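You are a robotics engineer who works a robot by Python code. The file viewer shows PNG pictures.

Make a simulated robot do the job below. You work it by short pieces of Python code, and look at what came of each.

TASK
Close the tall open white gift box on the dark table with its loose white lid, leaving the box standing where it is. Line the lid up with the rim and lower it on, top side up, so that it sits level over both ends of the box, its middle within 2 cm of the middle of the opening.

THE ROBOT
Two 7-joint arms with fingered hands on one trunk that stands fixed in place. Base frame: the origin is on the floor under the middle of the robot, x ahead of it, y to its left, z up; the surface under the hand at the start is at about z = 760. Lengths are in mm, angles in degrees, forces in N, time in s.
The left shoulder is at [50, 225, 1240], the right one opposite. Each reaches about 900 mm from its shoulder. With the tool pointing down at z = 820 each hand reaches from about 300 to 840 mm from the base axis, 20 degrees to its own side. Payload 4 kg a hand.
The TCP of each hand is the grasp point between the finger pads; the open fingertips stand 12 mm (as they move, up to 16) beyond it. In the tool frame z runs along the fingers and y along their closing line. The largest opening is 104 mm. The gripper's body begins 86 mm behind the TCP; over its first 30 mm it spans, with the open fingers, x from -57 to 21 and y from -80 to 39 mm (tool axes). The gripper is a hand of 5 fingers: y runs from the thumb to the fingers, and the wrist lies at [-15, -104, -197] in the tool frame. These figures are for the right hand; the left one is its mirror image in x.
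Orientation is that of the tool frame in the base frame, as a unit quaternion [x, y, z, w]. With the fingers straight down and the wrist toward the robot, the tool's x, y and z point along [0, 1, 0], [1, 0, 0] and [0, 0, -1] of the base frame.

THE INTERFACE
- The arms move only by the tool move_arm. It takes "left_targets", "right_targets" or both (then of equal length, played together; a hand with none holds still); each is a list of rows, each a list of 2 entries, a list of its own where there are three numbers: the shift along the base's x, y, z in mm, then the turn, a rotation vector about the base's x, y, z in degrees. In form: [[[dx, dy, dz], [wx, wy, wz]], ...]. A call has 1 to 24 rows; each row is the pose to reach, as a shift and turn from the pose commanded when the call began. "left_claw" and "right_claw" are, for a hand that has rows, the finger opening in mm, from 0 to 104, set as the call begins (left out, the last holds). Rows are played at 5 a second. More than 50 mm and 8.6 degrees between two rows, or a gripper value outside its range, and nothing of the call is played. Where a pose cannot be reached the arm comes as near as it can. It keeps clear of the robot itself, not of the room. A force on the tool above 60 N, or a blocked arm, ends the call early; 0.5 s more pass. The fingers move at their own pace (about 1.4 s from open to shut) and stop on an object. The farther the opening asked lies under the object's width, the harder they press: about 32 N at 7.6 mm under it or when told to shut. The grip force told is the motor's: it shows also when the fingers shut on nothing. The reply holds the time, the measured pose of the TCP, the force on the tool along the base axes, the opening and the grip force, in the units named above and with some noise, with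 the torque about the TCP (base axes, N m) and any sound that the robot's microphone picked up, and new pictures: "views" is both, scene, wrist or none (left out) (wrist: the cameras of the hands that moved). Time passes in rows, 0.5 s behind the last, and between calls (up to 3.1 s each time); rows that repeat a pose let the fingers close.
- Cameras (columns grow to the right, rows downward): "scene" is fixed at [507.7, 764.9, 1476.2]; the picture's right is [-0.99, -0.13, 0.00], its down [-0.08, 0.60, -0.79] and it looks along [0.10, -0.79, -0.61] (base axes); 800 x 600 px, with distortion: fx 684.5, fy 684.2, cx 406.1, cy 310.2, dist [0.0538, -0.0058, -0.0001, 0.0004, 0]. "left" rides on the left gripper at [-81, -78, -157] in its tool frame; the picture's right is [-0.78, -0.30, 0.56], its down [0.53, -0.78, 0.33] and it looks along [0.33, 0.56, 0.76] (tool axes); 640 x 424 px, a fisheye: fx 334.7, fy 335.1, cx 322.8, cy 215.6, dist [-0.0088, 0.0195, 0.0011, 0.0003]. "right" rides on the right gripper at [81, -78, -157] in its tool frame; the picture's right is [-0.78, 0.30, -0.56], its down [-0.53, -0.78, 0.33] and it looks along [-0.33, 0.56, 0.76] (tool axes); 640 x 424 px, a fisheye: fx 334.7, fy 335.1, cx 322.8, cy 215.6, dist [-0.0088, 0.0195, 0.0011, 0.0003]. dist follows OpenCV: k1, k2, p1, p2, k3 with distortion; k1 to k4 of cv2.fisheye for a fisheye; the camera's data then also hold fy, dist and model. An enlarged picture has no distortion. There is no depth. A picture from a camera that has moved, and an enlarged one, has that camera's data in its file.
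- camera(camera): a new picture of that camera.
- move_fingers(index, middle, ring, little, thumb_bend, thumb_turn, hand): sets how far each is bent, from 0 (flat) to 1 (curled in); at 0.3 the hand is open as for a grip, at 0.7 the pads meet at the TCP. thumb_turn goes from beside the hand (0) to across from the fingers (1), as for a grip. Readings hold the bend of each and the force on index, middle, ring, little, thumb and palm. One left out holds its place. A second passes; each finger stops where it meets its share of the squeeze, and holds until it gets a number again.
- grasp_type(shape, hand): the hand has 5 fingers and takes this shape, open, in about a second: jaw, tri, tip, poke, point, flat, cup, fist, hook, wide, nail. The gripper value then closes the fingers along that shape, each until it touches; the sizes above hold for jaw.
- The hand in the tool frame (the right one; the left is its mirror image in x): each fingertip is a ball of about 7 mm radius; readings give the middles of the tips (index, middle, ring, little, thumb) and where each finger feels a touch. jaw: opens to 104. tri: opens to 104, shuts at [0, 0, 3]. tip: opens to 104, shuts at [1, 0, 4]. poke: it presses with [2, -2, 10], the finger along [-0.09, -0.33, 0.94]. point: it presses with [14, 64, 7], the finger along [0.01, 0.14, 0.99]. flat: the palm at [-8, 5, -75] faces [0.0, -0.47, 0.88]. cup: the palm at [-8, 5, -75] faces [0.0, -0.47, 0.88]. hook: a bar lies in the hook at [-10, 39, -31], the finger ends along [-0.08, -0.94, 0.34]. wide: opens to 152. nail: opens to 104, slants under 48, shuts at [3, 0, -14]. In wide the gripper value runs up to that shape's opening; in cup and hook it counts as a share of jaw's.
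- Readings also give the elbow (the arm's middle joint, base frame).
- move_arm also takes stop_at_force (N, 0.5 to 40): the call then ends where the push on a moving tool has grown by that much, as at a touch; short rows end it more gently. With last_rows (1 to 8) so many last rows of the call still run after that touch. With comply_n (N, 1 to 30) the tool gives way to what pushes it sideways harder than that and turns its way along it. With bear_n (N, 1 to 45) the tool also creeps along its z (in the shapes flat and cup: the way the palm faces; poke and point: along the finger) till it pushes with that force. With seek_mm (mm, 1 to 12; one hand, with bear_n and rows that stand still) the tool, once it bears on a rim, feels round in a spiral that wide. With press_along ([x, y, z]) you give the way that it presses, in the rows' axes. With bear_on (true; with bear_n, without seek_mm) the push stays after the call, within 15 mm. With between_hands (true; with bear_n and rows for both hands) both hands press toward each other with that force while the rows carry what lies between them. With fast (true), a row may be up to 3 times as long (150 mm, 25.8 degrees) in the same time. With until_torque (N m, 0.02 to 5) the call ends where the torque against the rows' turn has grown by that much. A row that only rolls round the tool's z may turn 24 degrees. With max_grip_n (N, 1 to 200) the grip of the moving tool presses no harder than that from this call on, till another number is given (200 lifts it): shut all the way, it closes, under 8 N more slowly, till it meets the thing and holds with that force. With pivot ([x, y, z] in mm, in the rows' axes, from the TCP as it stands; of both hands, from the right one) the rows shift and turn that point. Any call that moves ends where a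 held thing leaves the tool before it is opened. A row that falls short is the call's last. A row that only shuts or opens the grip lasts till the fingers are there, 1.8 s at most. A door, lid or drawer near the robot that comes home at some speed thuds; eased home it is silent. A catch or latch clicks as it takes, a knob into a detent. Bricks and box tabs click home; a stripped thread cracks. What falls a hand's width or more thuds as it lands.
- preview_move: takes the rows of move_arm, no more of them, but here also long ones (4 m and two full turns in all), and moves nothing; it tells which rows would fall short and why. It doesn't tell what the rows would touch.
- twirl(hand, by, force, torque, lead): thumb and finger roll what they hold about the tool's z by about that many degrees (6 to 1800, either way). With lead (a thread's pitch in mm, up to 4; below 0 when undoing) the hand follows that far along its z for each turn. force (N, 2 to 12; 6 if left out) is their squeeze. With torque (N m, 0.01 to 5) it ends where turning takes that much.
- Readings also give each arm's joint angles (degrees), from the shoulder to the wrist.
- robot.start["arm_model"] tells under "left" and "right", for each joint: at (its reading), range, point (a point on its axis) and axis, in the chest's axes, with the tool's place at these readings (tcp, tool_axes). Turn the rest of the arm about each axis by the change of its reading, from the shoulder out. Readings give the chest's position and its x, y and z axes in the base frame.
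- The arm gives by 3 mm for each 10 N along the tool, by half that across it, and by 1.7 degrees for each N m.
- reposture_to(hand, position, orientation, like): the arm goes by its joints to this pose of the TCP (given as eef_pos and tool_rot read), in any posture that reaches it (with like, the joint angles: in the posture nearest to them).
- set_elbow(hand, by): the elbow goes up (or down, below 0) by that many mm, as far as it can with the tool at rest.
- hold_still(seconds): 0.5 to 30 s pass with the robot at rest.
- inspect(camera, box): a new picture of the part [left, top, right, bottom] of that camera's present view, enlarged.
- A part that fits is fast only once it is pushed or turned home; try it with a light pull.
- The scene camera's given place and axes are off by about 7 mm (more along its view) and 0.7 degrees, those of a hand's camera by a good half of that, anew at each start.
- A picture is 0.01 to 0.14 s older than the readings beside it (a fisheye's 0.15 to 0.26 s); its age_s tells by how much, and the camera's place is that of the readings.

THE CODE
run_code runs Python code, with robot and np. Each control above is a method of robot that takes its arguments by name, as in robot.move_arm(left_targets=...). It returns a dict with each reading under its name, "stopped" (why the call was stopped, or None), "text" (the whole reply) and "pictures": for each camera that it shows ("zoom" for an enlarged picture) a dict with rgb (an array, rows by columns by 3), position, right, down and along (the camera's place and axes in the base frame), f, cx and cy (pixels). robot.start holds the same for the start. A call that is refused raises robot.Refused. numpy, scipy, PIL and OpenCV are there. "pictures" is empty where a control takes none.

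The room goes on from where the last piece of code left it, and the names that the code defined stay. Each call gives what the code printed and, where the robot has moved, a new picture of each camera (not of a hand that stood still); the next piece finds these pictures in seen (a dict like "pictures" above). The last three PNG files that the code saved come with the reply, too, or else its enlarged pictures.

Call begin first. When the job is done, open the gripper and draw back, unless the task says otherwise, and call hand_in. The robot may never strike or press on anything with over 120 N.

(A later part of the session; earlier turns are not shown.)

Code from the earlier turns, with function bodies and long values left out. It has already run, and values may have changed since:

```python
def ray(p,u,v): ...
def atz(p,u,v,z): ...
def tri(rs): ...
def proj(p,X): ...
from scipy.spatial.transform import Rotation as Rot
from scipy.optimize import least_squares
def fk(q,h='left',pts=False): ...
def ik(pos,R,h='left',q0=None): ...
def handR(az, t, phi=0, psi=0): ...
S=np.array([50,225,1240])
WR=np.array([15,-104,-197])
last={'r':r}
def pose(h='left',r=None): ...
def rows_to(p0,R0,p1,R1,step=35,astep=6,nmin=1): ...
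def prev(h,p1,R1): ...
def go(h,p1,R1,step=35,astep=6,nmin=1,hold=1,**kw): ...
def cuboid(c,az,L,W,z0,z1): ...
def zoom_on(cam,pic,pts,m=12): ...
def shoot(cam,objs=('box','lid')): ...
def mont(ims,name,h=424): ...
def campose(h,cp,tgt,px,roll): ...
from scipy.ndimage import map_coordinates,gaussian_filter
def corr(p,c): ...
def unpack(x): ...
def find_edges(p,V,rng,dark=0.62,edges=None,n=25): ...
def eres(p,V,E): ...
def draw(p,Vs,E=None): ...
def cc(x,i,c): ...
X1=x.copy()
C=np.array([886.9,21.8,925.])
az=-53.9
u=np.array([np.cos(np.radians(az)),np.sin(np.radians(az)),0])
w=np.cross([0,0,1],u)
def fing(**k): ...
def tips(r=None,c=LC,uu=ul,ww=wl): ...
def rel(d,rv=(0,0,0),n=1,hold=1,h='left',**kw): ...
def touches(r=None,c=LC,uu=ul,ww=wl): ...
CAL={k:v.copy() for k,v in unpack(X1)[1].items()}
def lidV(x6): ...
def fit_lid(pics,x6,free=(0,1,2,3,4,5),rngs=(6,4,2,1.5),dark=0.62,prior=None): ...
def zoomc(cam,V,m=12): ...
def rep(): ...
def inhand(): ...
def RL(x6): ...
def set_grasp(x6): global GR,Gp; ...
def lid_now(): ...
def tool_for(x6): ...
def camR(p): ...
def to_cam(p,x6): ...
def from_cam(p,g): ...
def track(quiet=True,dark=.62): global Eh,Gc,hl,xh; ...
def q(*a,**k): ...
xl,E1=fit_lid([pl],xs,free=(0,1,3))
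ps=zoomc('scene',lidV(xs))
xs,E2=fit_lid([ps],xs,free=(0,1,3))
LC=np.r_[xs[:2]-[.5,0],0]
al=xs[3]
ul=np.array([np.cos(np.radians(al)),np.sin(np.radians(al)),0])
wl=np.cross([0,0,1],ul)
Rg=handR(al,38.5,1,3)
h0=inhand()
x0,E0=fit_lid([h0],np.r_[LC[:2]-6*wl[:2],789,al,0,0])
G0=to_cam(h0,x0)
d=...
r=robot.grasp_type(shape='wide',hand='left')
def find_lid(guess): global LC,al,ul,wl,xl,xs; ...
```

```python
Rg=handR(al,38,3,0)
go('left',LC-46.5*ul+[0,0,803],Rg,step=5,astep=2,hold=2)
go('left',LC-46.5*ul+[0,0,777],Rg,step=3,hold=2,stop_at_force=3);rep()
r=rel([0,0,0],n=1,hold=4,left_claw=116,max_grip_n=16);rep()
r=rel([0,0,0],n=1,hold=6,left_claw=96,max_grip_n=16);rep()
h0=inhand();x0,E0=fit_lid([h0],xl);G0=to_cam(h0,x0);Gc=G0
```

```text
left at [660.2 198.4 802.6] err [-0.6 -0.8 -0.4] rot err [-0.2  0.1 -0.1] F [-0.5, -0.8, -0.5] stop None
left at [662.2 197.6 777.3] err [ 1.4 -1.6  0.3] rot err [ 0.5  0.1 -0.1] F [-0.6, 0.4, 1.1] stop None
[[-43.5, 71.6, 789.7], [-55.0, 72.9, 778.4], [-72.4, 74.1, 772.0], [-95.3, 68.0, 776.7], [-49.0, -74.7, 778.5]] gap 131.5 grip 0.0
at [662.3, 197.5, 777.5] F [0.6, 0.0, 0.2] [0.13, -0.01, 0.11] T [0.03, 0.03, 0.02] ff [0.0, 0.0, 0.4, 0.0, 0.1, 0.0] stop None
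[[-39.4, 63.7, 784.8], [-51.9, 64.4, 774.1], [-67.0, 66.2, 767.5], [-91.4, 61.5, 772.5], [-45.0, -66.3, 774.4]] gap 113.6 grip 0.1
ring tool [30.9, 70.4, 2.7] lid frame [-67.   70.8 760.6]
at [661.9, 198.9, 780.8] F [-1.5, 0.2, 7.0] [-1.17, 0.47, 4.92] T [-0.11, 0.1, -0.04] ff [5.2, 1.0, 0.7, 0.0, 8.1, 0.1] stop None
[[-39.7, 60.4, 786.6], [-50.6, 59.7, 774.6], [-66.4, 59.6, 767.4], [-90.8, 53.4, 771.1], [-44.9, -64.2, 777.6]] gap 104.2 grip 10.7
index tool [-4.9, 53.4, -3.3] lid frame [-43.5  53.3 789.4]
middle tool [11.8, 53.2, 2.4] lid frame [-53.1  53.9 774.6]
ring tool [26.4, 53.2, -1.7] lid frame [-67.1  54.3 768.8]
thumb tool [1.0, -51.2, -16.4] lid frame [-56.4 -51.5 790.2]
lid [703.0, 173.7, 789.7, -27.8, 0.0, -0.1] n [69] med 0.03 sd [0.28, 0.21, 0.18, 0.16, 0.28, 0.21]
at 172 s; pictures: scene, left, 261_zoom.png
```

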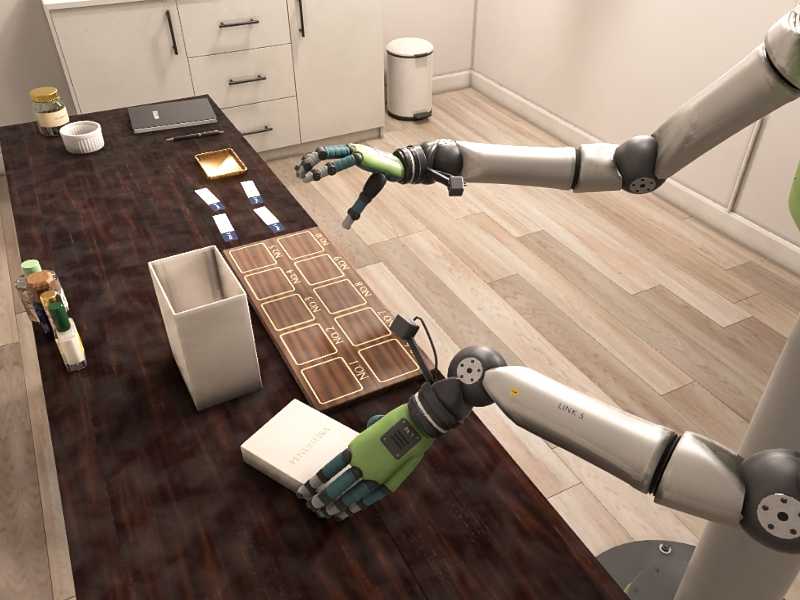

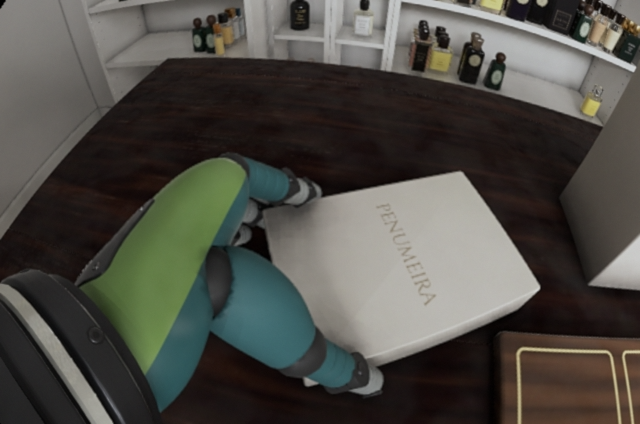

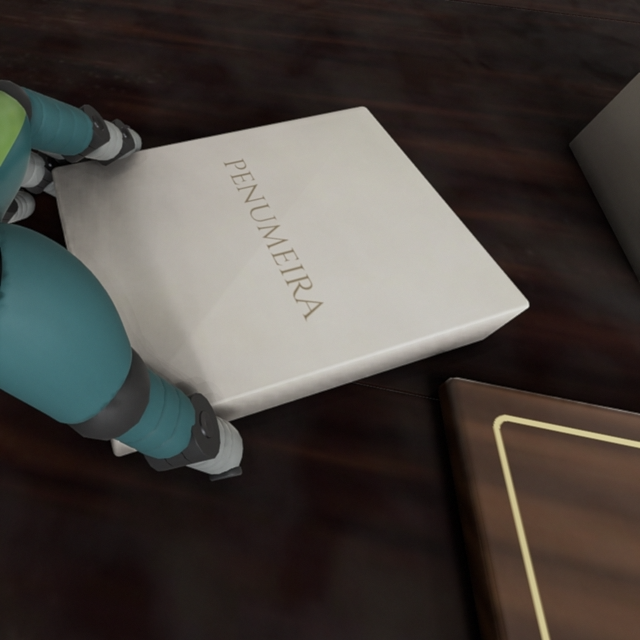

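```python
r=robot.hold_still(seconds=1);last['r']=r;print(r['left_mean force'],r['left_eef_pos']);rep();track()
q([0,0,12],n=6,hold=1);d=track()
q([-10,15,10],n=4,hold=1);d=track()
for k in range(10):
    if last['r']['stopped'] or abs(d[2])>4.5 or abs(xh[4])>5: break
    sgn=1 if k%2==0 else -1
    q(sgn*np.array([-30,50,0]),(0,0,sgn*12),n=6,hold=2);d=track()
rep()
mont([draw(h0,[lidV(x0)],E0[0]),draw(hl,[lidV(xh)],Eh[0])],'m.png',640)
```

```text
[-1.7, -0.11, 6.83] [662.2, 199.0, 781.1]
[[-39.0, 59.9, 787.3], [-51.8, 58.6, 774.3], [-66.3, 59.8, 767.8], [-90.7, 53.5, 771.4], [-44.4, -60.3, 777.1]] gap 97.7 grip 7.3
index tool [-4.5, 53.0, -2.8] lid frame [-43.4  53.1 789.1]
middle tool [10.8, 52.9, 4.0] lid frame [-51.2  53.9 774.3]
ring tool [26.2, 52.9, -1.4] lid frame [-66.7  54.2 769.1]
thumb tool [2.5, -52.3, -15.5] lid frame [-56.7 -52.3 788.7]
t 173.0 shift at grip (u,w,z) [-0.1  0.1 -0.5] turn (roll,pitch,yaw) [ 0.   0.  -0.1] n 69 ff [8.2, 2.2, 1.0, 0.0, 11.7, 0.0] lid [702.7 175.8 789.8 -27.8  -0.1   0.3]
t 174.9 shift at grip (u,w,z) [-0.1  0.  -3.6] turn (roll,pitch,yaw) [-1.9  1.2 -0.7] n 67 ff [1.7, 1.5, 1.7, 0.1, 5.2, 0.0] lid [701.8 174.2 793.5 -28.5   1.4  -2.1]
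t 176.3 shift at grip (u,w,z) [ 0.8  2.7 -6.3] turn (roll,pitch,yaw) [-2.5  4.1 -0.2] n 66 ff [5.6, 7.9, 5.1, 0.0, 15.9, 0.1] lid [693.9 191.9 797.6 -28.2   4.1  -2.6]
[[-52.8, 64.4, 803.4], [-65.9, 68.5, 791.3], [-82.3, 69.7, 785.2], [-105.0, 63.1, 789.1], [-60.2, -50.4, 794.4]] gap 100.9 grip 16.0
index tool [-3.6, 55.2, 7.7] lid frame [-53.1  64.6 798.5]
middle tool [12.0, 55.1, 3.9] lid frame [-67.7  64.9 791.8]
ring tool [27.9, 54.3, -5.1] lid frame [-85.8  64.2 789. ]
thumb tool [-0.2, -50.0, -9.7] lid frame [-66.7 -41.1 804.1]
at 176 s; pictures: scene, left, m.png
```

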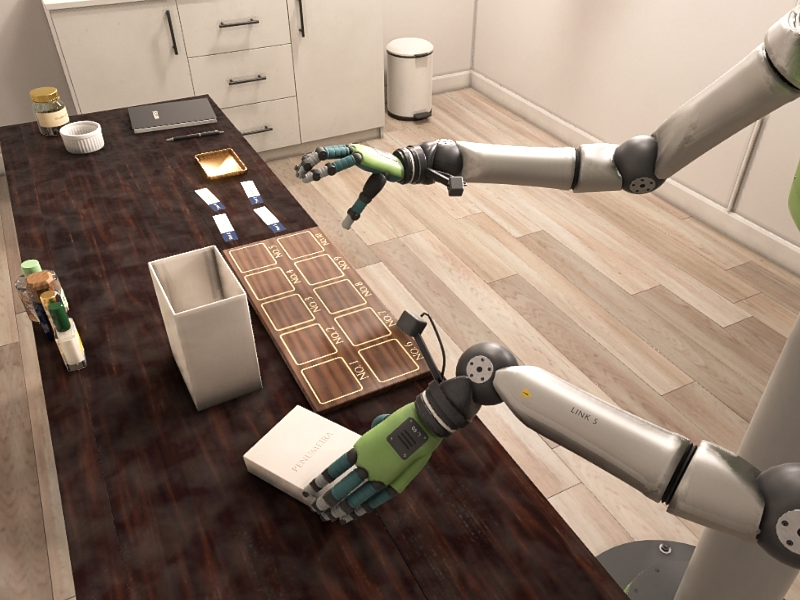

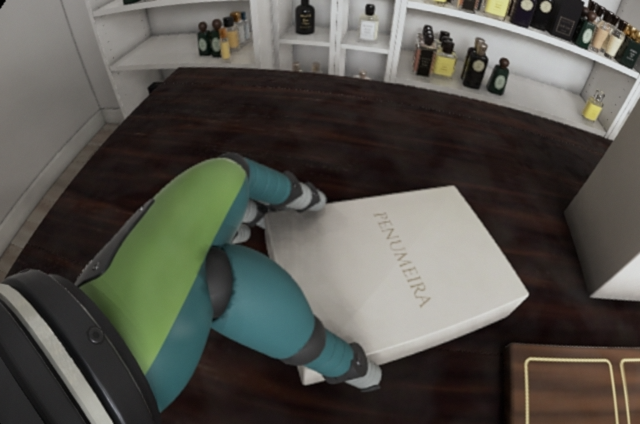

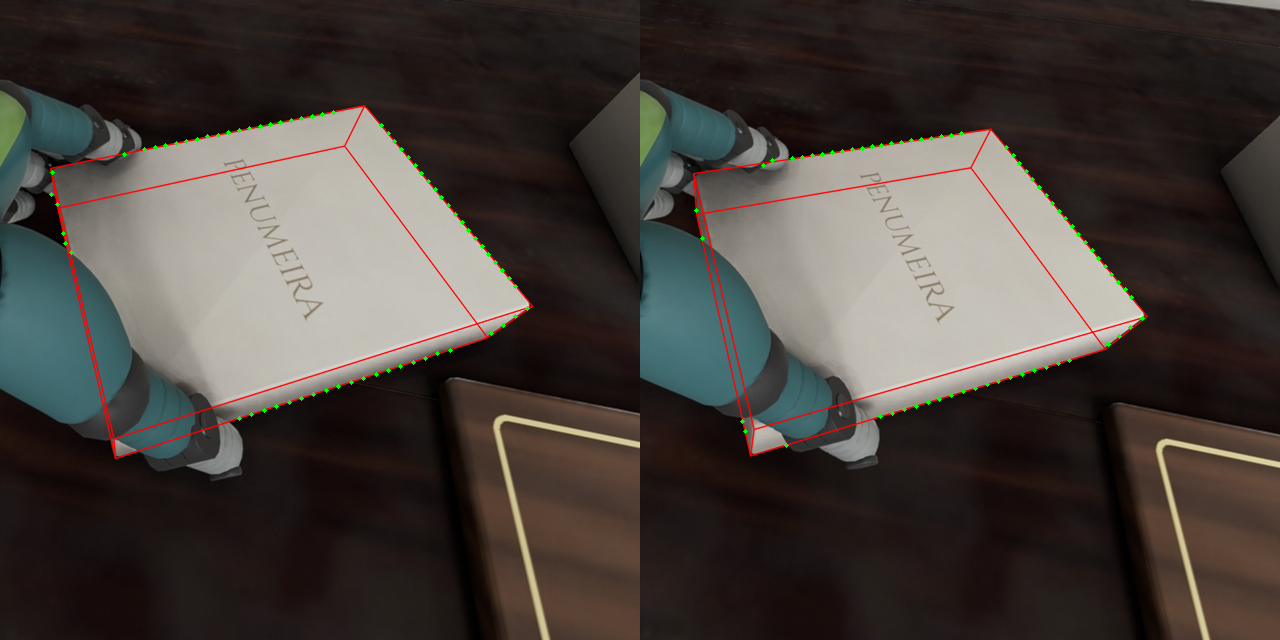

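```python
fing(index=.12);rep();track()
r=robot.hold_still(seconds=1.5);last['r']=r;rep();track()
```

```text
{'index': 0.12} 
  gap 102.0 [0.28, 0.29, 0.3, 0.35, 0.34, 0.97] [[-9.3, 59.8, 3.1], [11.1, 59.6, 4.7], [28.1, 60.3, 0.7], [42.9, 53.1, -17.1], [-0.2, -57.4, 1.9]] [0.0, 8.5, 6.0, 0.0, 14.6, 0.0] grip 14.3
[[-51.6, 68.8, 804.7], [-66.7, 69.4, 790.9], [-82.5, 70.5, 783.6], [-105.2, 63.1, 788.2], [-59.7, -48.0, 793.6]] gap 102.0 grip 14.3
middle tool [11.1, 56.3, 4.6] lid frame [-66.7  66.1 790.8]
ring tool [28.1, 56.2, -4.8] lid frame [-85.9  66.2 787.7]
thumb tool [0.1, -49.3, -10.4] lid frame [-67.4 -40.4 803.5]
t 177.2 shift at grip (u,w,z) [ 1.1  4.  -5.8] turn (roll,pitch,yaw) [-2.   3.7  0.4] n 64 ff [0.0, 8.5, 6.0, 0.0, 14.6, 0.0] lid [695.1 194.7 796.6 -27.5   3.9  -2.2]
[[-52.6, 69.4, 804.9], [-66.6, 69.3, 791.0], [-82.5, 70.4, 783.7], [-105.1, 63.0, 788.3], [-59.6, -48.0, 793.7]] gap 102.3 grip 14.4
middle tool [11.3, 56.4, 4.0] lid frame [-67.2  66.1 791.2]
ring tool [28.1, 55.5, -5.1] lid frame [-86.1  65.4 788. ]
thumb tool [0.0, -48.7, -11.7] lid frame [-68.1 -39.9 804.7]
t 178.7 shift at grip (u,w,z) [ 0.7  3.4 -5.3] turn (roll,pitch,yaw) [-2.3  3.5  0. ] n 61 ff [0.0, 8.5, 6.0, 0.1, 14.7, 0.0] lid [694.4 193.9 797.5 -27.9   3.7  -2.4]
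at 179 s; pictures: scene, 271_zoom.png, 273_zoom.png
```

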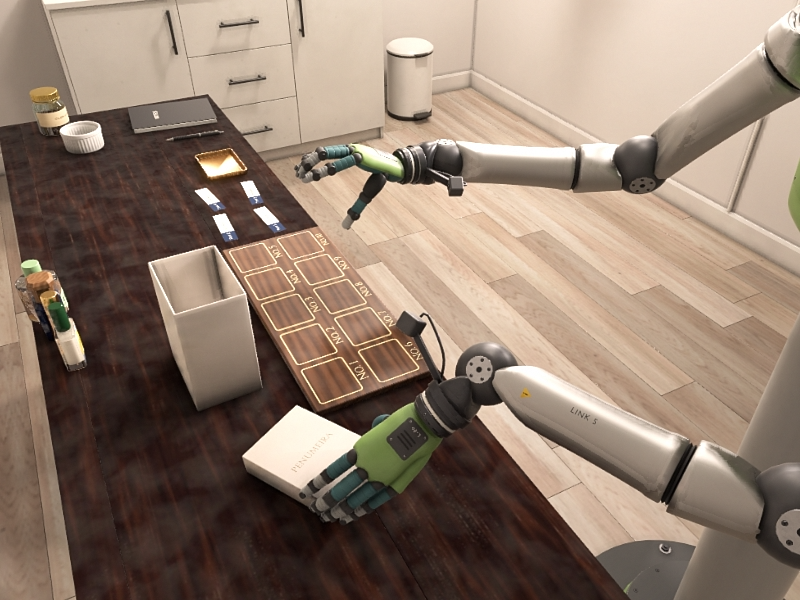

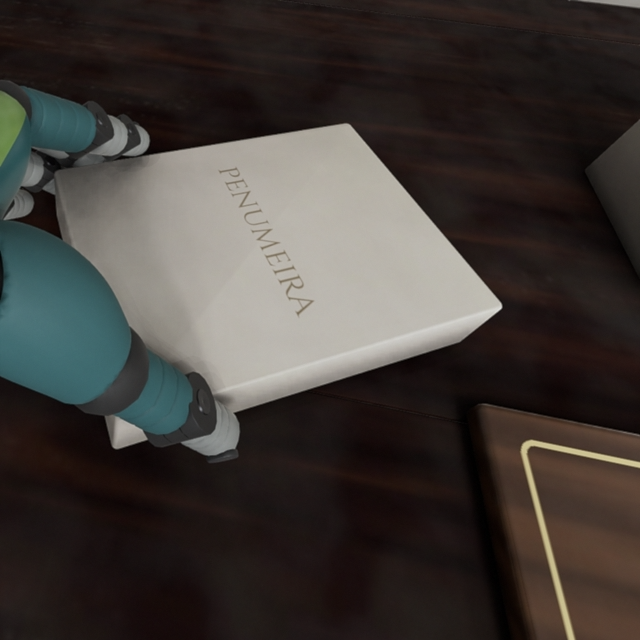

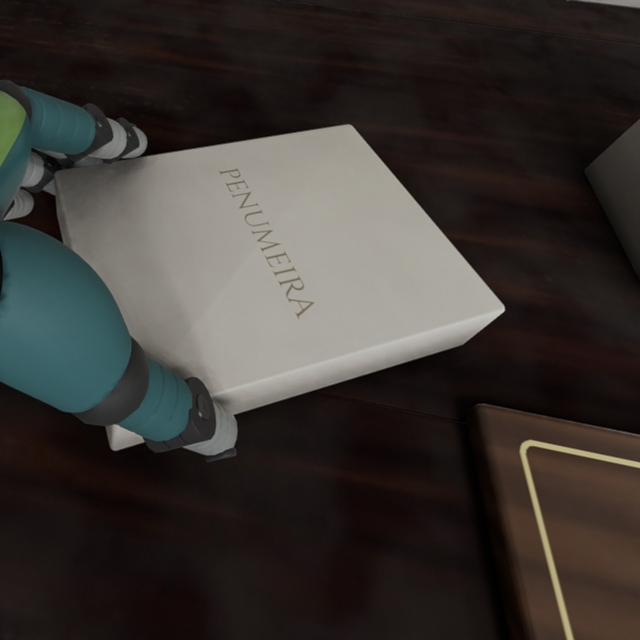

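```python
G0=Gc
q([0,0,14],n=5,hold=1);d=track()
for k in range(12):
    if last['r']['stopped'] or abs(d[2])>3 or abs(xh[4])>8: break
    sgn=1 if k%2==0 else -1
    q(sgn*np.array([-30,50,0]),(0,0,sgn*12),n=6,hold=2);d=track()
rep()
mont([draw(hl,[lidV(xh)],Eh[0])],'m.png',640)
```

```text
t 180.1 shift at grip (u,w,z) [-0. -0.  0.] turn (roll,pitch,yaw) [-0.  0. -0.] n 62 ff [0.0, 8.5, 6.0, 0.0, 14.6, 0.0] lid [694.1 194.1 814.2 -27.8   3.8  -2.5]
t 181.8 shift at grip (u,w,z) [ 0.1 -0.   0. ] turn (roll,pitch,yaw) [0.  0.1 0. ] n 62 ff [0.0, 8.5, 5.9, 0.1, 14.6, 0.1] lid [667.6 252.7 813.4 -15.8   3.9  -2.4]
t 183.5 shift at grip (u,w,z) [ 0.1  0.  -0. ] turn (roll,pitch,yaw) [ 0.   0.2 -0. ] n 63 ff [0.0, 8.4, 6.0, 0.0, 14.6, 0.1] lid [694.8 193.6 812.1 -27.8   4.1  -2.1]
t 185.2 shift at grip (u,w,z) [ 0.1 -0.   0. ] turn (roll,pitch,yaw) [0.  0.2 0. ] n 62 ff [0.0, 8.5, 6.0, 0.0, 14.5, 0.0] lid [666.9 252.5 813.6 -15.8   3.9  -2.3]
t 186.9 shift at grip (u,w,z) [ 0.2  0.  -0. ] turn (roll,pitch,yaw) [0.  0.3 0. ] n 64 ff [0.1, 8.5, 6.0, 0.0, 14.5, 0.1] lid [694.4 193.5 812.4 -27.8   3.8  -2.2]
t 188.6 shift at grip (u,w,z) [ 0.2 -0.  -0. ] turn (roll,pitch,yaw) [0.  0.3 0. ] n 63 ff [0.1, 8.6, 5.9, 0.0, 14.5, 0.0] lid [668.4 252.2 813.8 -15.6   3.8  -2.3]
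t 190.3 shift at grip (u,w,z) [ 0.2  0.  -0.1] turn (roll,pitch,yaw) [0.  0.3 0. ] n 65 ff [0.1, 8.4, 5.9, 0.1, 14.4, 0.0] lid [693.  193.9 812.4 -27.6   4.3  -2.2]
t 192.0 shift at grip (u,w,z) [ 0.2 -0.  -0.1] turn (roll,pitch,yaw) [0.1 0.4 0.1] n 63 ff [0.1, 8.5, 5.9, 0.0, 14.4, 0.0] lid [667.1 252.8 812.6 -15.6   4.4  -2.3]
t 193.7 shift at grip (u,w,z) [ 0.2  0.  -0.2] turn (roll,pitch,yaw) [0.1 0.4 0. ] n 65 ff [0.0, 8.6, 6.1, 0.1, 14.4, 0.0] lid [694.8 194.4 812.  -27.7   4.3  -2.3]
t 195.4 shift at grip (u,w,z) [ 0.3 -0.  -0.1] turn (roll,pitch,yaw) [0.1 0.5 0.1] n 64 ff [0.1, 8.5, 5.8, 0.0, 14.4, 0.0] lid [666.3 251.1 812.9 -15.7   4.4  -2.4]
t 197.1 shift at grip (u,w,z) [ 0.2 -0.  -0.2] turn (roll,pitch,yaw) [0.  0.5 0.1] n 64 ff [0.0, 8.6, 5.9, 0.0, 14.3, 0.0] lid [693.2 193.9 813.1 -27.6   4.3  -2.2]
t 198.8 shift at grip (u,w,z) [ 0.3 -0.  -0.2] turn (roll,pitch,yaw) [0.1 0.6 0.1] n 63 ff [0.0, 8.6, 5.9, 0.1, 14.3, 0.0] lid [666.7 253.9 814.1 -15.5   4.3  -2.3]
t 200.5 shift at grip (u,w,z) [ 0.3  0.  -0.2] turn (roll,pitch,yaw) [0.1 0.6 0.1] n 65 ff [0.0, 8.5, 5.8, 0.1, 14.3, 0.0] lid [693.3 194.7 811.5 -27.8   4.4  -2.2]
[[-52.4, 71.6, 822.8], [-66.6, 69.5, 806.7], [-82.5, 70.6, 799.5], [-105.1, 63.1, 804.1], [-59.4, -47.9, 809.5]] gap 104.7 grip 14.2
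middle tool [11.0, 56.1, 3.7] lid frame [-67.1  65.9 807.4]
ring tool [27.9, 55.8, -5.0] lid frame [-85.8  65.8 803.9]
thumb tool [0.6, -48.8, -10.1] lid frame [-67.4 -39.8 819. ]
at 201 s; pictures: scene, left, m.png
```

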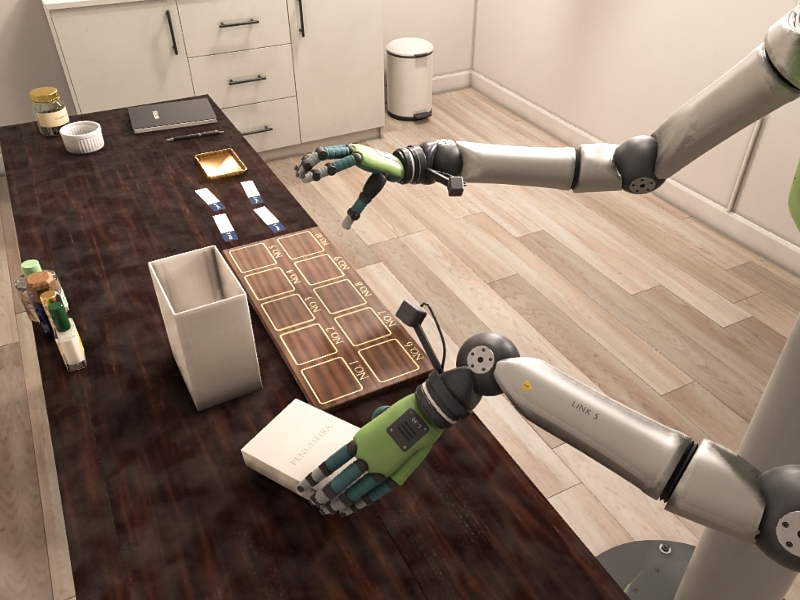

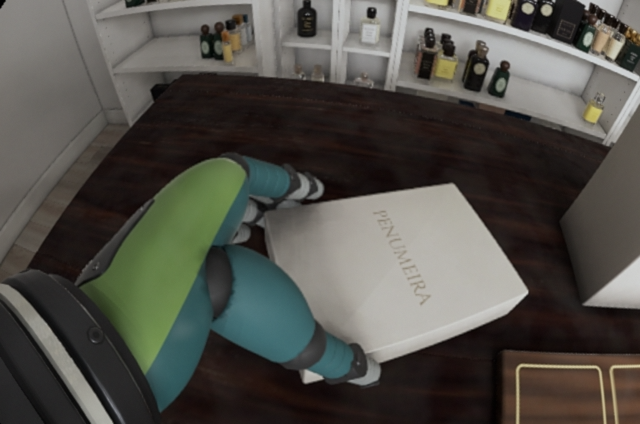

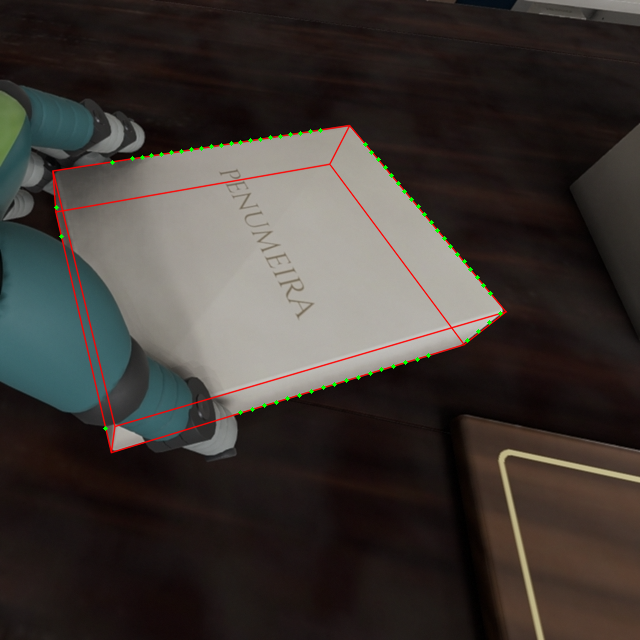

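```python
set_grasp(xh)
for tgt in ([886.9,21.8,990,-53.9,0,0],[886.9,21.8,939,-53.9,0,0]):
    p1,R1=tool_for(tgt);print(p1,np.linalg.norm(p1+R1@WR-S),prev('left',p1,R1).split('\n')[0])
r=go('left',*tool_for([700,190,900,-32,0,0]),step=12,astep=2);d=track()
if not r['stopped'] and abs(d[2])<1.5:
    r=go('left',*tool_for([730,165,995,-42,0,0]),step=12,astep=2);d=track()
mont([draw(hl,[lidV(xh)],Eh[0])],'m.png',640)
```

```text
lid in tool [-34.1   1.3  29.7] [  -1.3 -137.6   -6.8]
[858.6  57.2 988.9] 653.5180554982956 every row is in reach
[858.6  57.2 937.9] 665.2159383516951 every row is in reach
left at [661.  210.6 898.7] err [ 0.4 -1.7 -0.2] rot err [ 0.3 -0.3  0.1] F [-0.2, -0.9, 0.3] stop None
t 202.6 shift at grip (u,w,z) [ 0.3 -0.  -0.3] turn (roll,pitch,yaw) [0.1 0.7 0.1] n 64 ff [0.1, 8.6, 5.9, 0.0, 14.3, 0.0] lid [701.1 188.3 900.  -31.7   0.    0.3]
left at [695.2 195.8 992.6] err [ 0.2  2.  -1.3] rot err [-0.   0.5 -0. ] F [-0.4, -0.3, 0.0] stop None
t 204.8 shift at grip (u,w,z) [ 0.4  0.2 -0.5] turn (roll,pitch,yaw) [-0.   0.5 -0. ] n 53 ff [0.0, 8.4, 5.9, 0.0, 14.3, 0.0] lid [732.  164.6 994.6 -42.    0.3  -0.5]
at 205 s; pictures: scene, left, m.png
```

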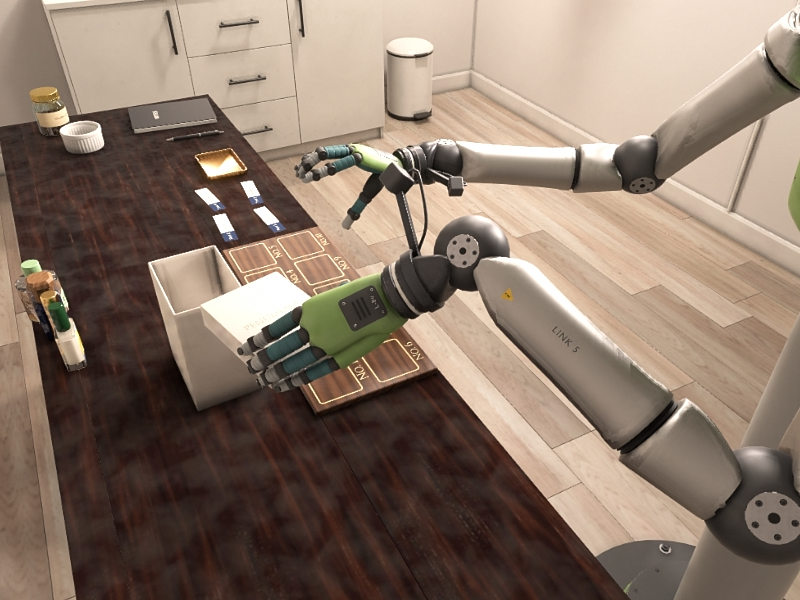

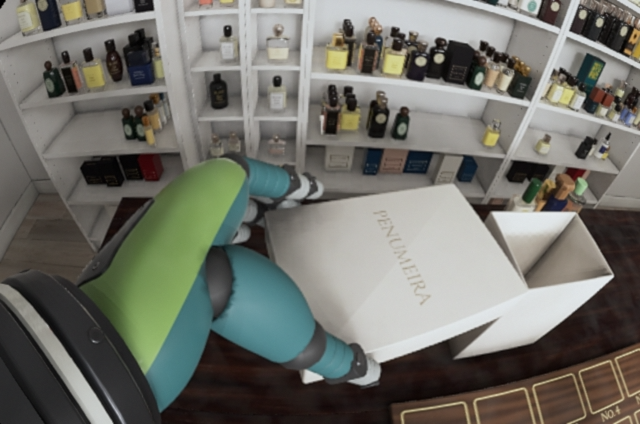

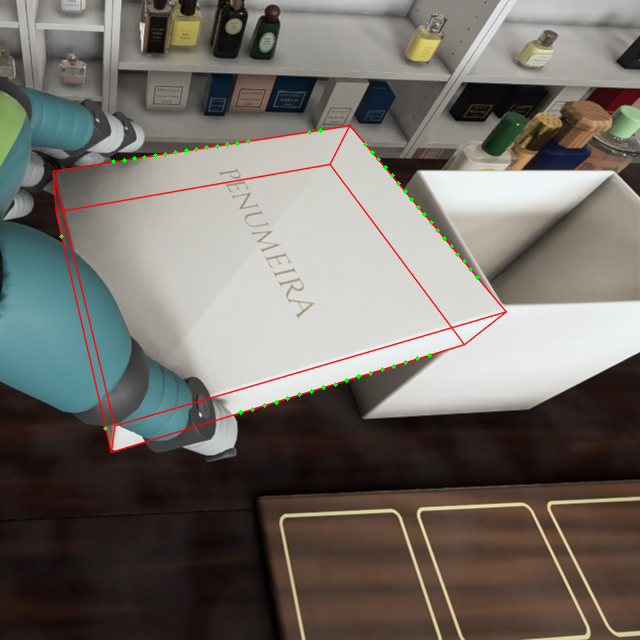

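```python
r=go('left',*tool_for([886.9,21.8,986,-53.9,0,0]),step=11,astep=2,hold=3)
print(r['left_finger forces'],r['left_joint angles'])
BOX=unpack(X1)[0]['box'];BTOP=cuboid(C,-53.9,140.1,96.2,880,936.5)
CALR=cc(X1,11,'right')
def look():
    global pL,pS,pR,xe
    xe=lid_now();V=np.vstack([lidV(xe),BTOP])
    pL=corr(robot.inspect(camera='left',box=[240,150,560,423])['pictures']['zoom'],CAL['left'])
    pS=zoomc('scene',np.vstack([lidV(xe),BOX]),m=6)
    pic=robot.camera(camera='right')['pictures']['right'];pR=corr(zoom_on('right',pic,V,8),CALR)
    print('lid by arm',xe,'lid by left cam',from_cam(pL,Gc))
look()
xe=from_cam(pL,Gc)
mont([draw(pL,[lidV(xe),BOX]),pL['rgb']],'m.png',640)
mont([draw(pS,[lidV(xe),BOX]),pS['rgb']],'m1.png',640)
mont([draw(pR,[lidV(xe),BOX]),pR['rgb']],'m2.png',640)
```

```text
left at [857.5  57.5 986.1] err [-1.1  0.3  1.2] rot err [-0.1 -0.1  0.1] F [-0.1, -0.1, 1.1] stop None
[0.1, 8.4, 5.7, 0.0, 14.1, 0.0] [62.6, 0.8, -37.2, 40.4, 7.3, -42.7, 83.1]
lid by arm [885.8  22.2 987.3 -53.8  -0.1   0. ] lid by left cam [885.8  20.  988.  -53.6  -0.2  -0.2]
at 209 s; pictures: scene, left, m.png, m1.png, m2.png
```

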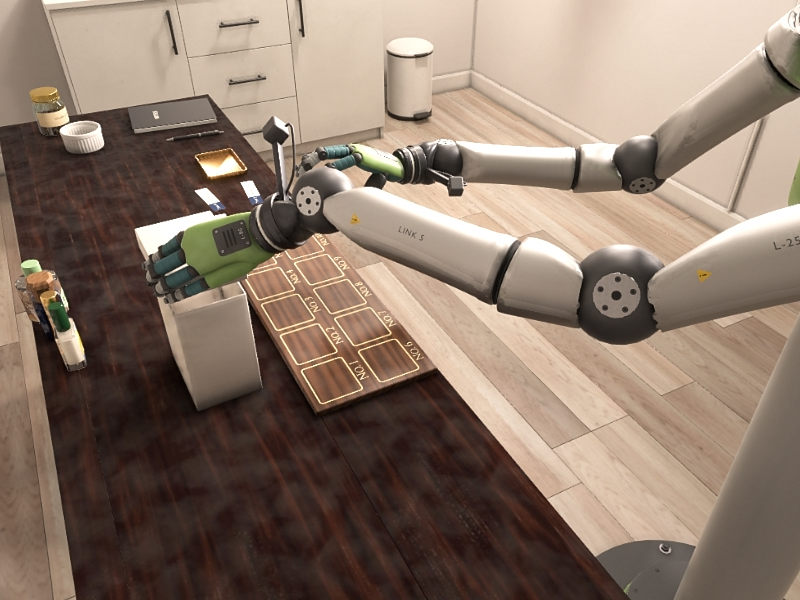

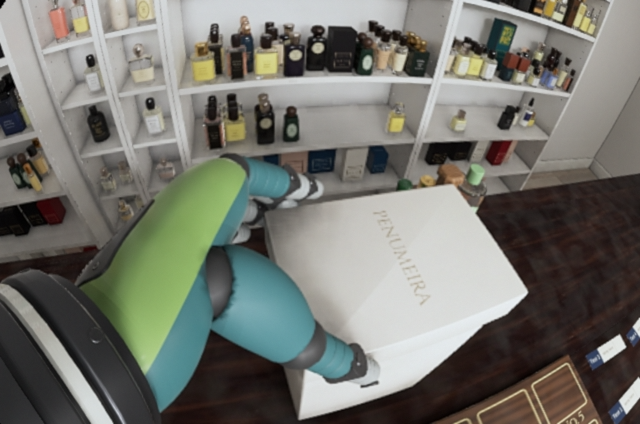

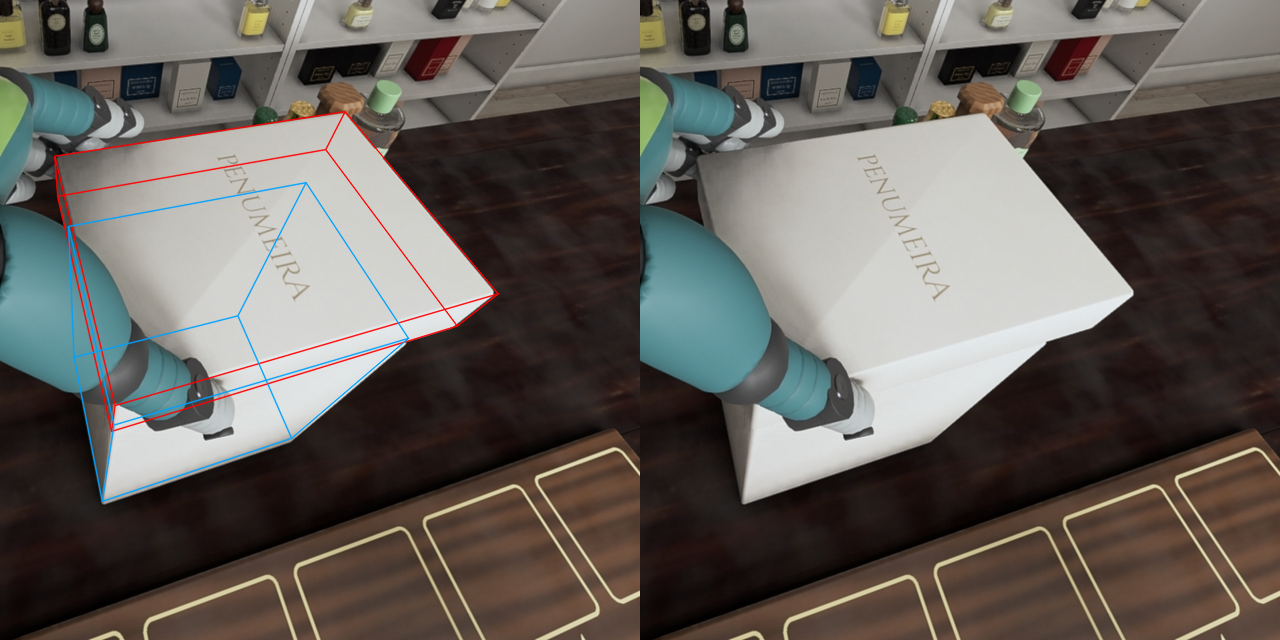

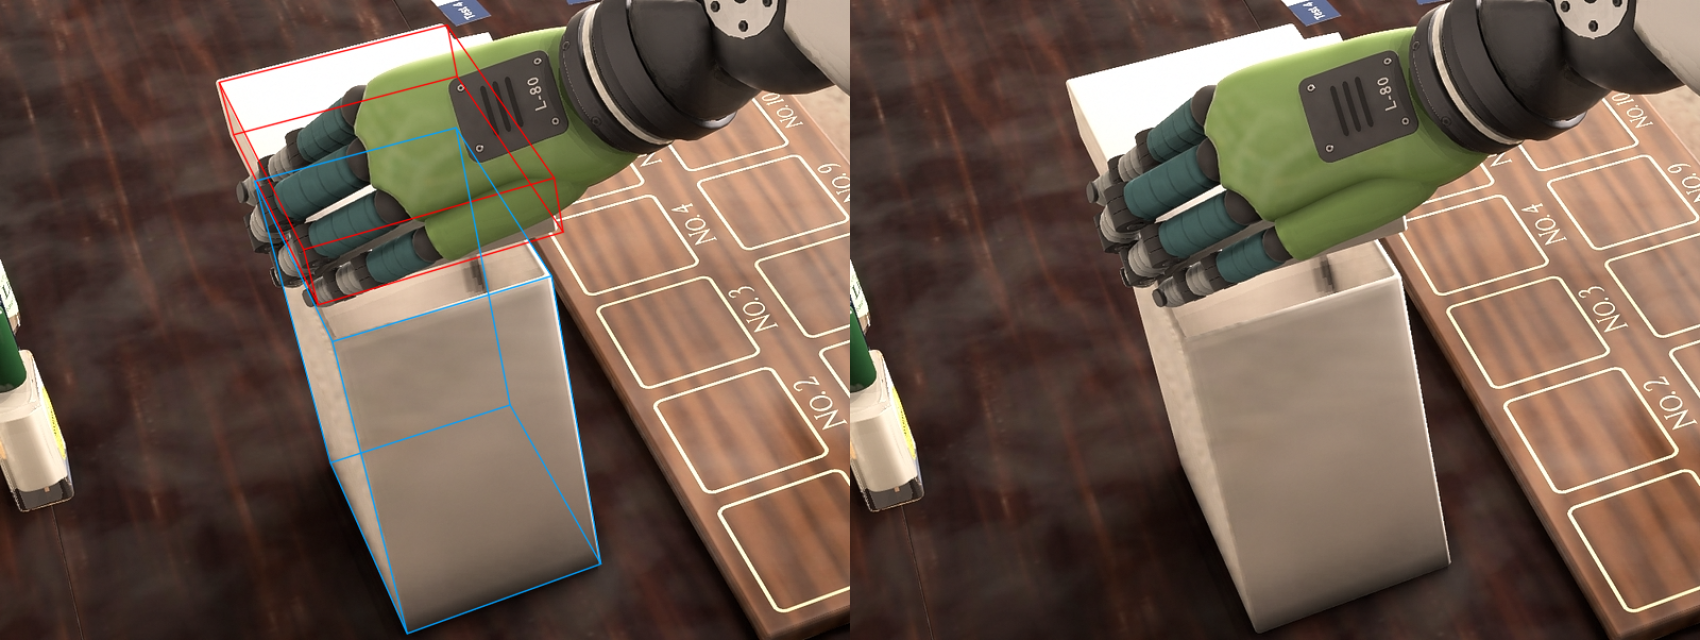

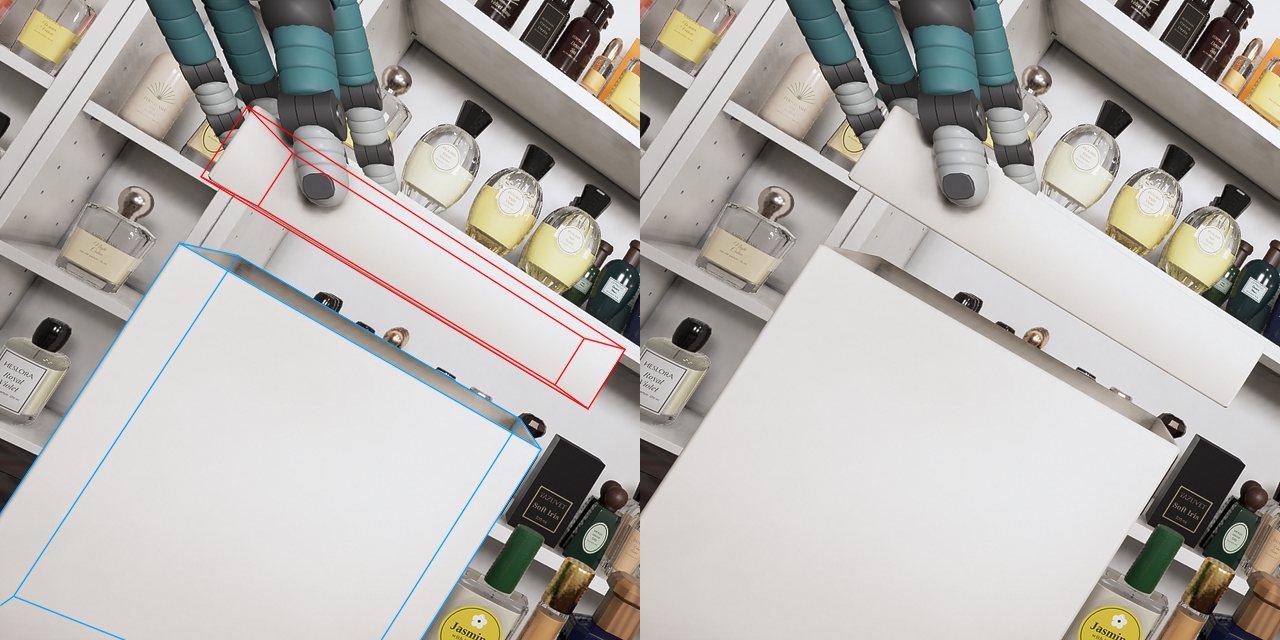

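```python
def any_edges(p,V,edges,rng,n=20,thr=1.5,lo=.08,hi=.92):
    g=gaussian_filter(p['rgb'].astype(float).mean(2),0.7);qq=proj(p,V);H,W=g.shape;out=[]
    for e in edges:
        a,b=e[:2];l,h=(e[2],e[3]) if len(e)>2 else (lo,hi)
        d=qq[b]-qq[a];L=np.linalg.norm(d);d/=L;nn=np.array([d[1],-d[0]])
        for s in np.linspace(l,h,max(5,min(n,int(L*(h-l)/8)))):
            c=qq[a]+d*L*s;ts=np.arange(-rng-2,rng+2.01,.25);P=c+ts[:,None]*nn
            if P.min()<4 or P[:,0].max()>W-5 or P[:,1].max()>H-5: continue
            v=np.mean([map_coordinates(g,[(P+k*d)[:,1],(P+k*d)[:,0]],order=1) for k in range(-3,4)],0)
            gr=np.abs(np.gradient(v));i=8+np.argmax(gr[8:-8])
            if gr[i]<thr or i in (8,len(ts)-9): continue
            wv=gr[i-4:i+5];out.append((a,b,c+nn*(wv*ts[i-4:i+5]).sum()/wv.sum()))
    return out
def joint(x6,show=True,boxvis=1.0):
    y=np.r_[x6,np.zeros(12)];sg=np.r_[[1.2]*3,[.15]*3,[1.]*3,[.12]*3]
    for rmm in (3.5,2,1.3):
        V=lidV(y[:6]);cL=corr(pL,y[6:12]);cR=corr(pR,y[12:18])
        px=lambda p:max(2.5,rmm*p['f']/np.linalg.norm(V.mean(0)-p['position']))
        ELl=find_edges(cL,V,px(cL),dark=.7);ELb=find_edges(cL,BOX,px(cL),edges=[(5,6),(2,6)])+any_edges(cL,BOX,[(1,5,.3,.95)],px(cL))
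        ESl=find_edges(pS,V,px(pS),edges=[(2,3),(3,7),(7,4)])+any_edges(pS,V,[(5,4,.03,.2)],px(pS))
        ERl=any_edges(cR,V,[(1,2,.35,.95),(5,6),(1,5),(2,6)],px(cR),thr=1.)
        ERb=any_edges(cR,BOX,[(1,5,.03,.9),(2,6,.03,.9)],px(cR),n=30,thr=1.)+(any_edges(cR,BOX,[(1,2)],px(cR),thr=1.) if boxvis else [])
        def f(y):
            V=lidV(y[:6]);cL=corr(pL,y[6:12]);cR=corr(pR,y[12:18])
            return np.concatenate([eres(cL,V,ELl)/.3,eres(cL,BOX,ELb)/.3,eres(pS,V,ESl)/.4,eres(cR,V,ERl)/.5,eres(cR,BOX,ERb)/.5,y[6:]/sg])
        s=least_squares(f,y,loss='cauchy');y=s.x
    x6=y[:6];d=x6[:3]-C;sd=np.sqrt(np.diag(np.linalg.pinv(s.jac.T@s.jac)))[:6]
    print('lid',np.round(x6,1).tolist(),'off u,w',round(d@u,2),round(d@w,2),'yaw off',round(x6[3]-az,2),'sd',np.round(sd,2).tolist(),'n',[len(e) for e in (ELl,ELb,ESl,ERl,ERb)],'med',round(np.median(abs(s.fun)),2),'cams',np.round(y[6:],1).tolist())
    if show:
        V=lidV(x6);mont([draw(corr(pL,y[6:12]),[V,BOX],ELl+ELb),draw(pS,[V,BOX],ESl)[:450,130:650],draw(corr(pR,y[12:18]),[V,BOX],ERl+ERb)],'m.png',640)
    return x6
xj=joint(xe)
```

```text
lid [888.2, 20.5, 988.4, -54.1, -0.6, -0.4] off u,w 1.81 0.27 yaw off -0.22 sd [0.38, 0.23, 0.25, 0.29, 0.18, 0.26] n [46, 34, 29, 31, 55] med 0.25 cams [0.7, -1.3, -0.3, 0.2, -0.0, -0.0, 0.3, 0.3, -1.0, -0.0, 0.0, 0.0]
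at 209 s; pictures: none, as the robot has not moved
```

```python
def correct(xj,z,n=4,gain=1.,rot=True,**kw):
    tgt=np.r_[C[:2],z];d=tgt-xj[:3];d[:2]*=gain
    rv=Rot.from_matrix(RL(np.r_[0,0,0,az,0,0])@RL(xj).T).as_rotvec(degrees=True)*(gain if rot else 0)
    p,R=pose('left')
    return rel(d,rv,n=n,hold=3,pivot=(xj[:3]-p).tolist(),**kw)
r=correct(xj,971,n=6,stop_at_force=2)
look();xj=joint(from_cam(pL,Gc)+np.r_[xj[:3]-xe[:3],0,0,0]*0)
V=lidV(xj);mont([draw(pR,[V,BOX]),pR['rgb']],'m2.png',640)
```

```text
at [857.7, 57.3, 968.6] F [0.6, -0.2, -0.3] [-0.26, 0.1, -0.21] T [0.02, 0.0, 0.01] ff [0.0, 8.4, 5.8, 0.1, 14.1, 0.0] stop None
lid by arm [886.   22.  969.5 -53.8   0.3   0.4] lid by left cam [887.2  20.5 970.9 -53.6   0.3   0.1]
lid [889.9, 22.4, 969.5, -55.1, -0.8, -0.9] off u,w 1.28 2.82 yaw off -1.19 sd [0.25, 0.16, 0.17, 0.17, 0.13, 0.16] n [46, 37, 31, 40, 55] med 0.21 cams [0.3, -0.6, 0.4, 0.1, -0.1, 0.0, 0.2, 0.2, -0.8, 0.0, 0.0, -0.0]
at 211 s; pictures: scene, left, m2.png
```

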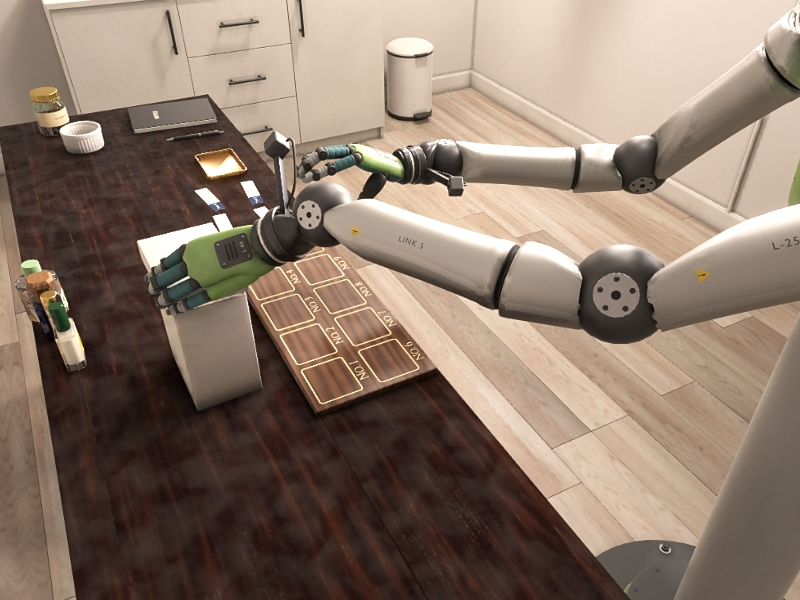

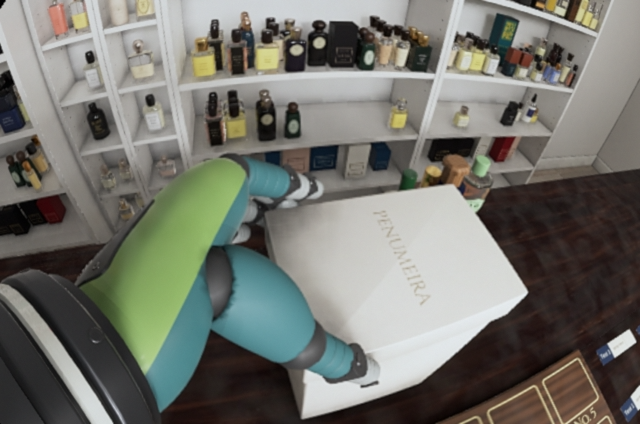

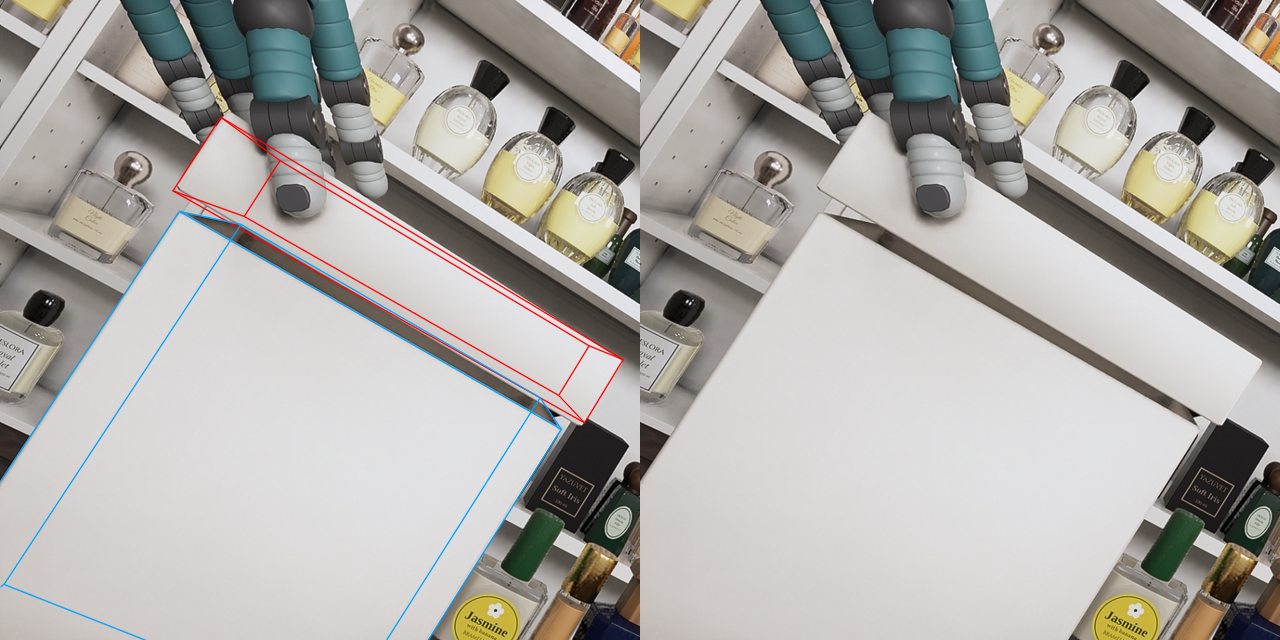

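```python
def lidV2(x6,D):
    V=cuboid((0,0),0,D[0],D[1],-D[2],0);return V@RL(x6).T+x6[:3]
DD=np.array([149.8,105.8,29.])
def joint(x6,show=True,boxvis=True,rr=(3,2,1.3,1.0)):
    global DD
    y=np.r_[x6,np.zeros(12),DD];sg=np.r_[[1.2]*3,[.15]*3,[1.]*3,[.12]*3]
    for rmm in rr:
        V=lidV2(y[:6],y[18:]);cL=corr(pL,y[6:12]);cR=corr(pR,y[12:18])
        px=lambda p:max(2.5,rmm*p['f']/np.linalg.norm(V.mean(0)-p['position']))
        ELl=find_edges(cL,V,px(cL),dark=.7);ELb=find_edges(cL,BOX,px(cL),edges=[(5,6),(2,6)])+any_edges(cL,BOX,[(1,5,.3,.95)],px(cL))
        ESl=find_edges(pS,V,px(pS),edges=[(2,3),(3,7),(7,4)])+any_edges(pS,V,[(5,4,.03,.2)],px(pS))
        ERl=any_edges(cR,V,[(3,0,.05,.6),(5,6,.25,.9),(1,5),(2,6)],px(cR),thr=1.)
        ERb=any_edges(cR,BOX,[(1,5,.03,.9),(2,6,.03,.9)],px(cR),n=30,thr=1.)+(any_edges(cR,BOX,[(1,2)],px(cR),thr=1.) if boxvis else [])
        def f(y):
            V=lidV2(y[:6],y[18:]);cL=corr(pL,y[6:12]);cR=corr(pR,y[12:18])
            return np.concatenate([eres(cL,V,ELl)/.3,eres(cL,BOX,ELb)/.3,eres(pS,V,ESl)/.4,eres(cR,V,ERl)/.5,eres(cR,BOX,ERb)/.5,y[6:18]/sg,(y[18:]-[149.8,105.8,29])/[.3,.3,1.]])
        s=least_squares(f,y,loss='cauchy');y=s.x
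    x6=y[:6];d=x6[:3]-RL(x6)[:,2]*y[20]-C;sd=np.sqrt(np.diag(np.linalg.pinv(s.jac.T@s.jac)))[:6]
    print('lid',np.round(x6,1).tolist(),'dims',y[18:],'skirt off u,w',round(d@u,2),round(d@w,2),'yaw off',round(x6[3]-az,2),'sd',np.round(sd,2).tolist(),'n',[len(e) for e in (ELl,ELb,ESl,ERl,ERb)],'med',round(np.median(abs(s.fun)),2),'cams',np.round(y[6:18],1).tolist())
    if show:
        V=lidV2(x6,y[18:])
        mont([draw(corr(pL,y[6:12]),[V,BOX],ELl+ELb)],'a.png',900);mont([draw(pS,[V,BOX],ESl)[:450,130:650]],'b.png',900);mont([draw(corr(pR,y[12:18]),[V,BOX],ERl+ERb)],'c.png',900)
    return x6
xj=joint(from_cam(pL,Gc)+[1,0,0,0,0,0])
```

```text
lid [887.1, 21.2, 972.1, -52.9, 0.7, 0.6] dims [148.8 105.5  29.7] skirt off u,w 0.23 0.15 yaw off 0.97 sd [0.34, 0.14, 0.19, 0.2, 0.12, 0.2] n [45, 36, 31, 57, 55] med 0.15 cams [-2.5, 0.1, -0.7, 0.3, 0.3, -0.2, 0.6, -0.2, -0.7, -0.1, -0.1, 0.0]
at 211 s; pictures: a.png, b.png, c.png
```

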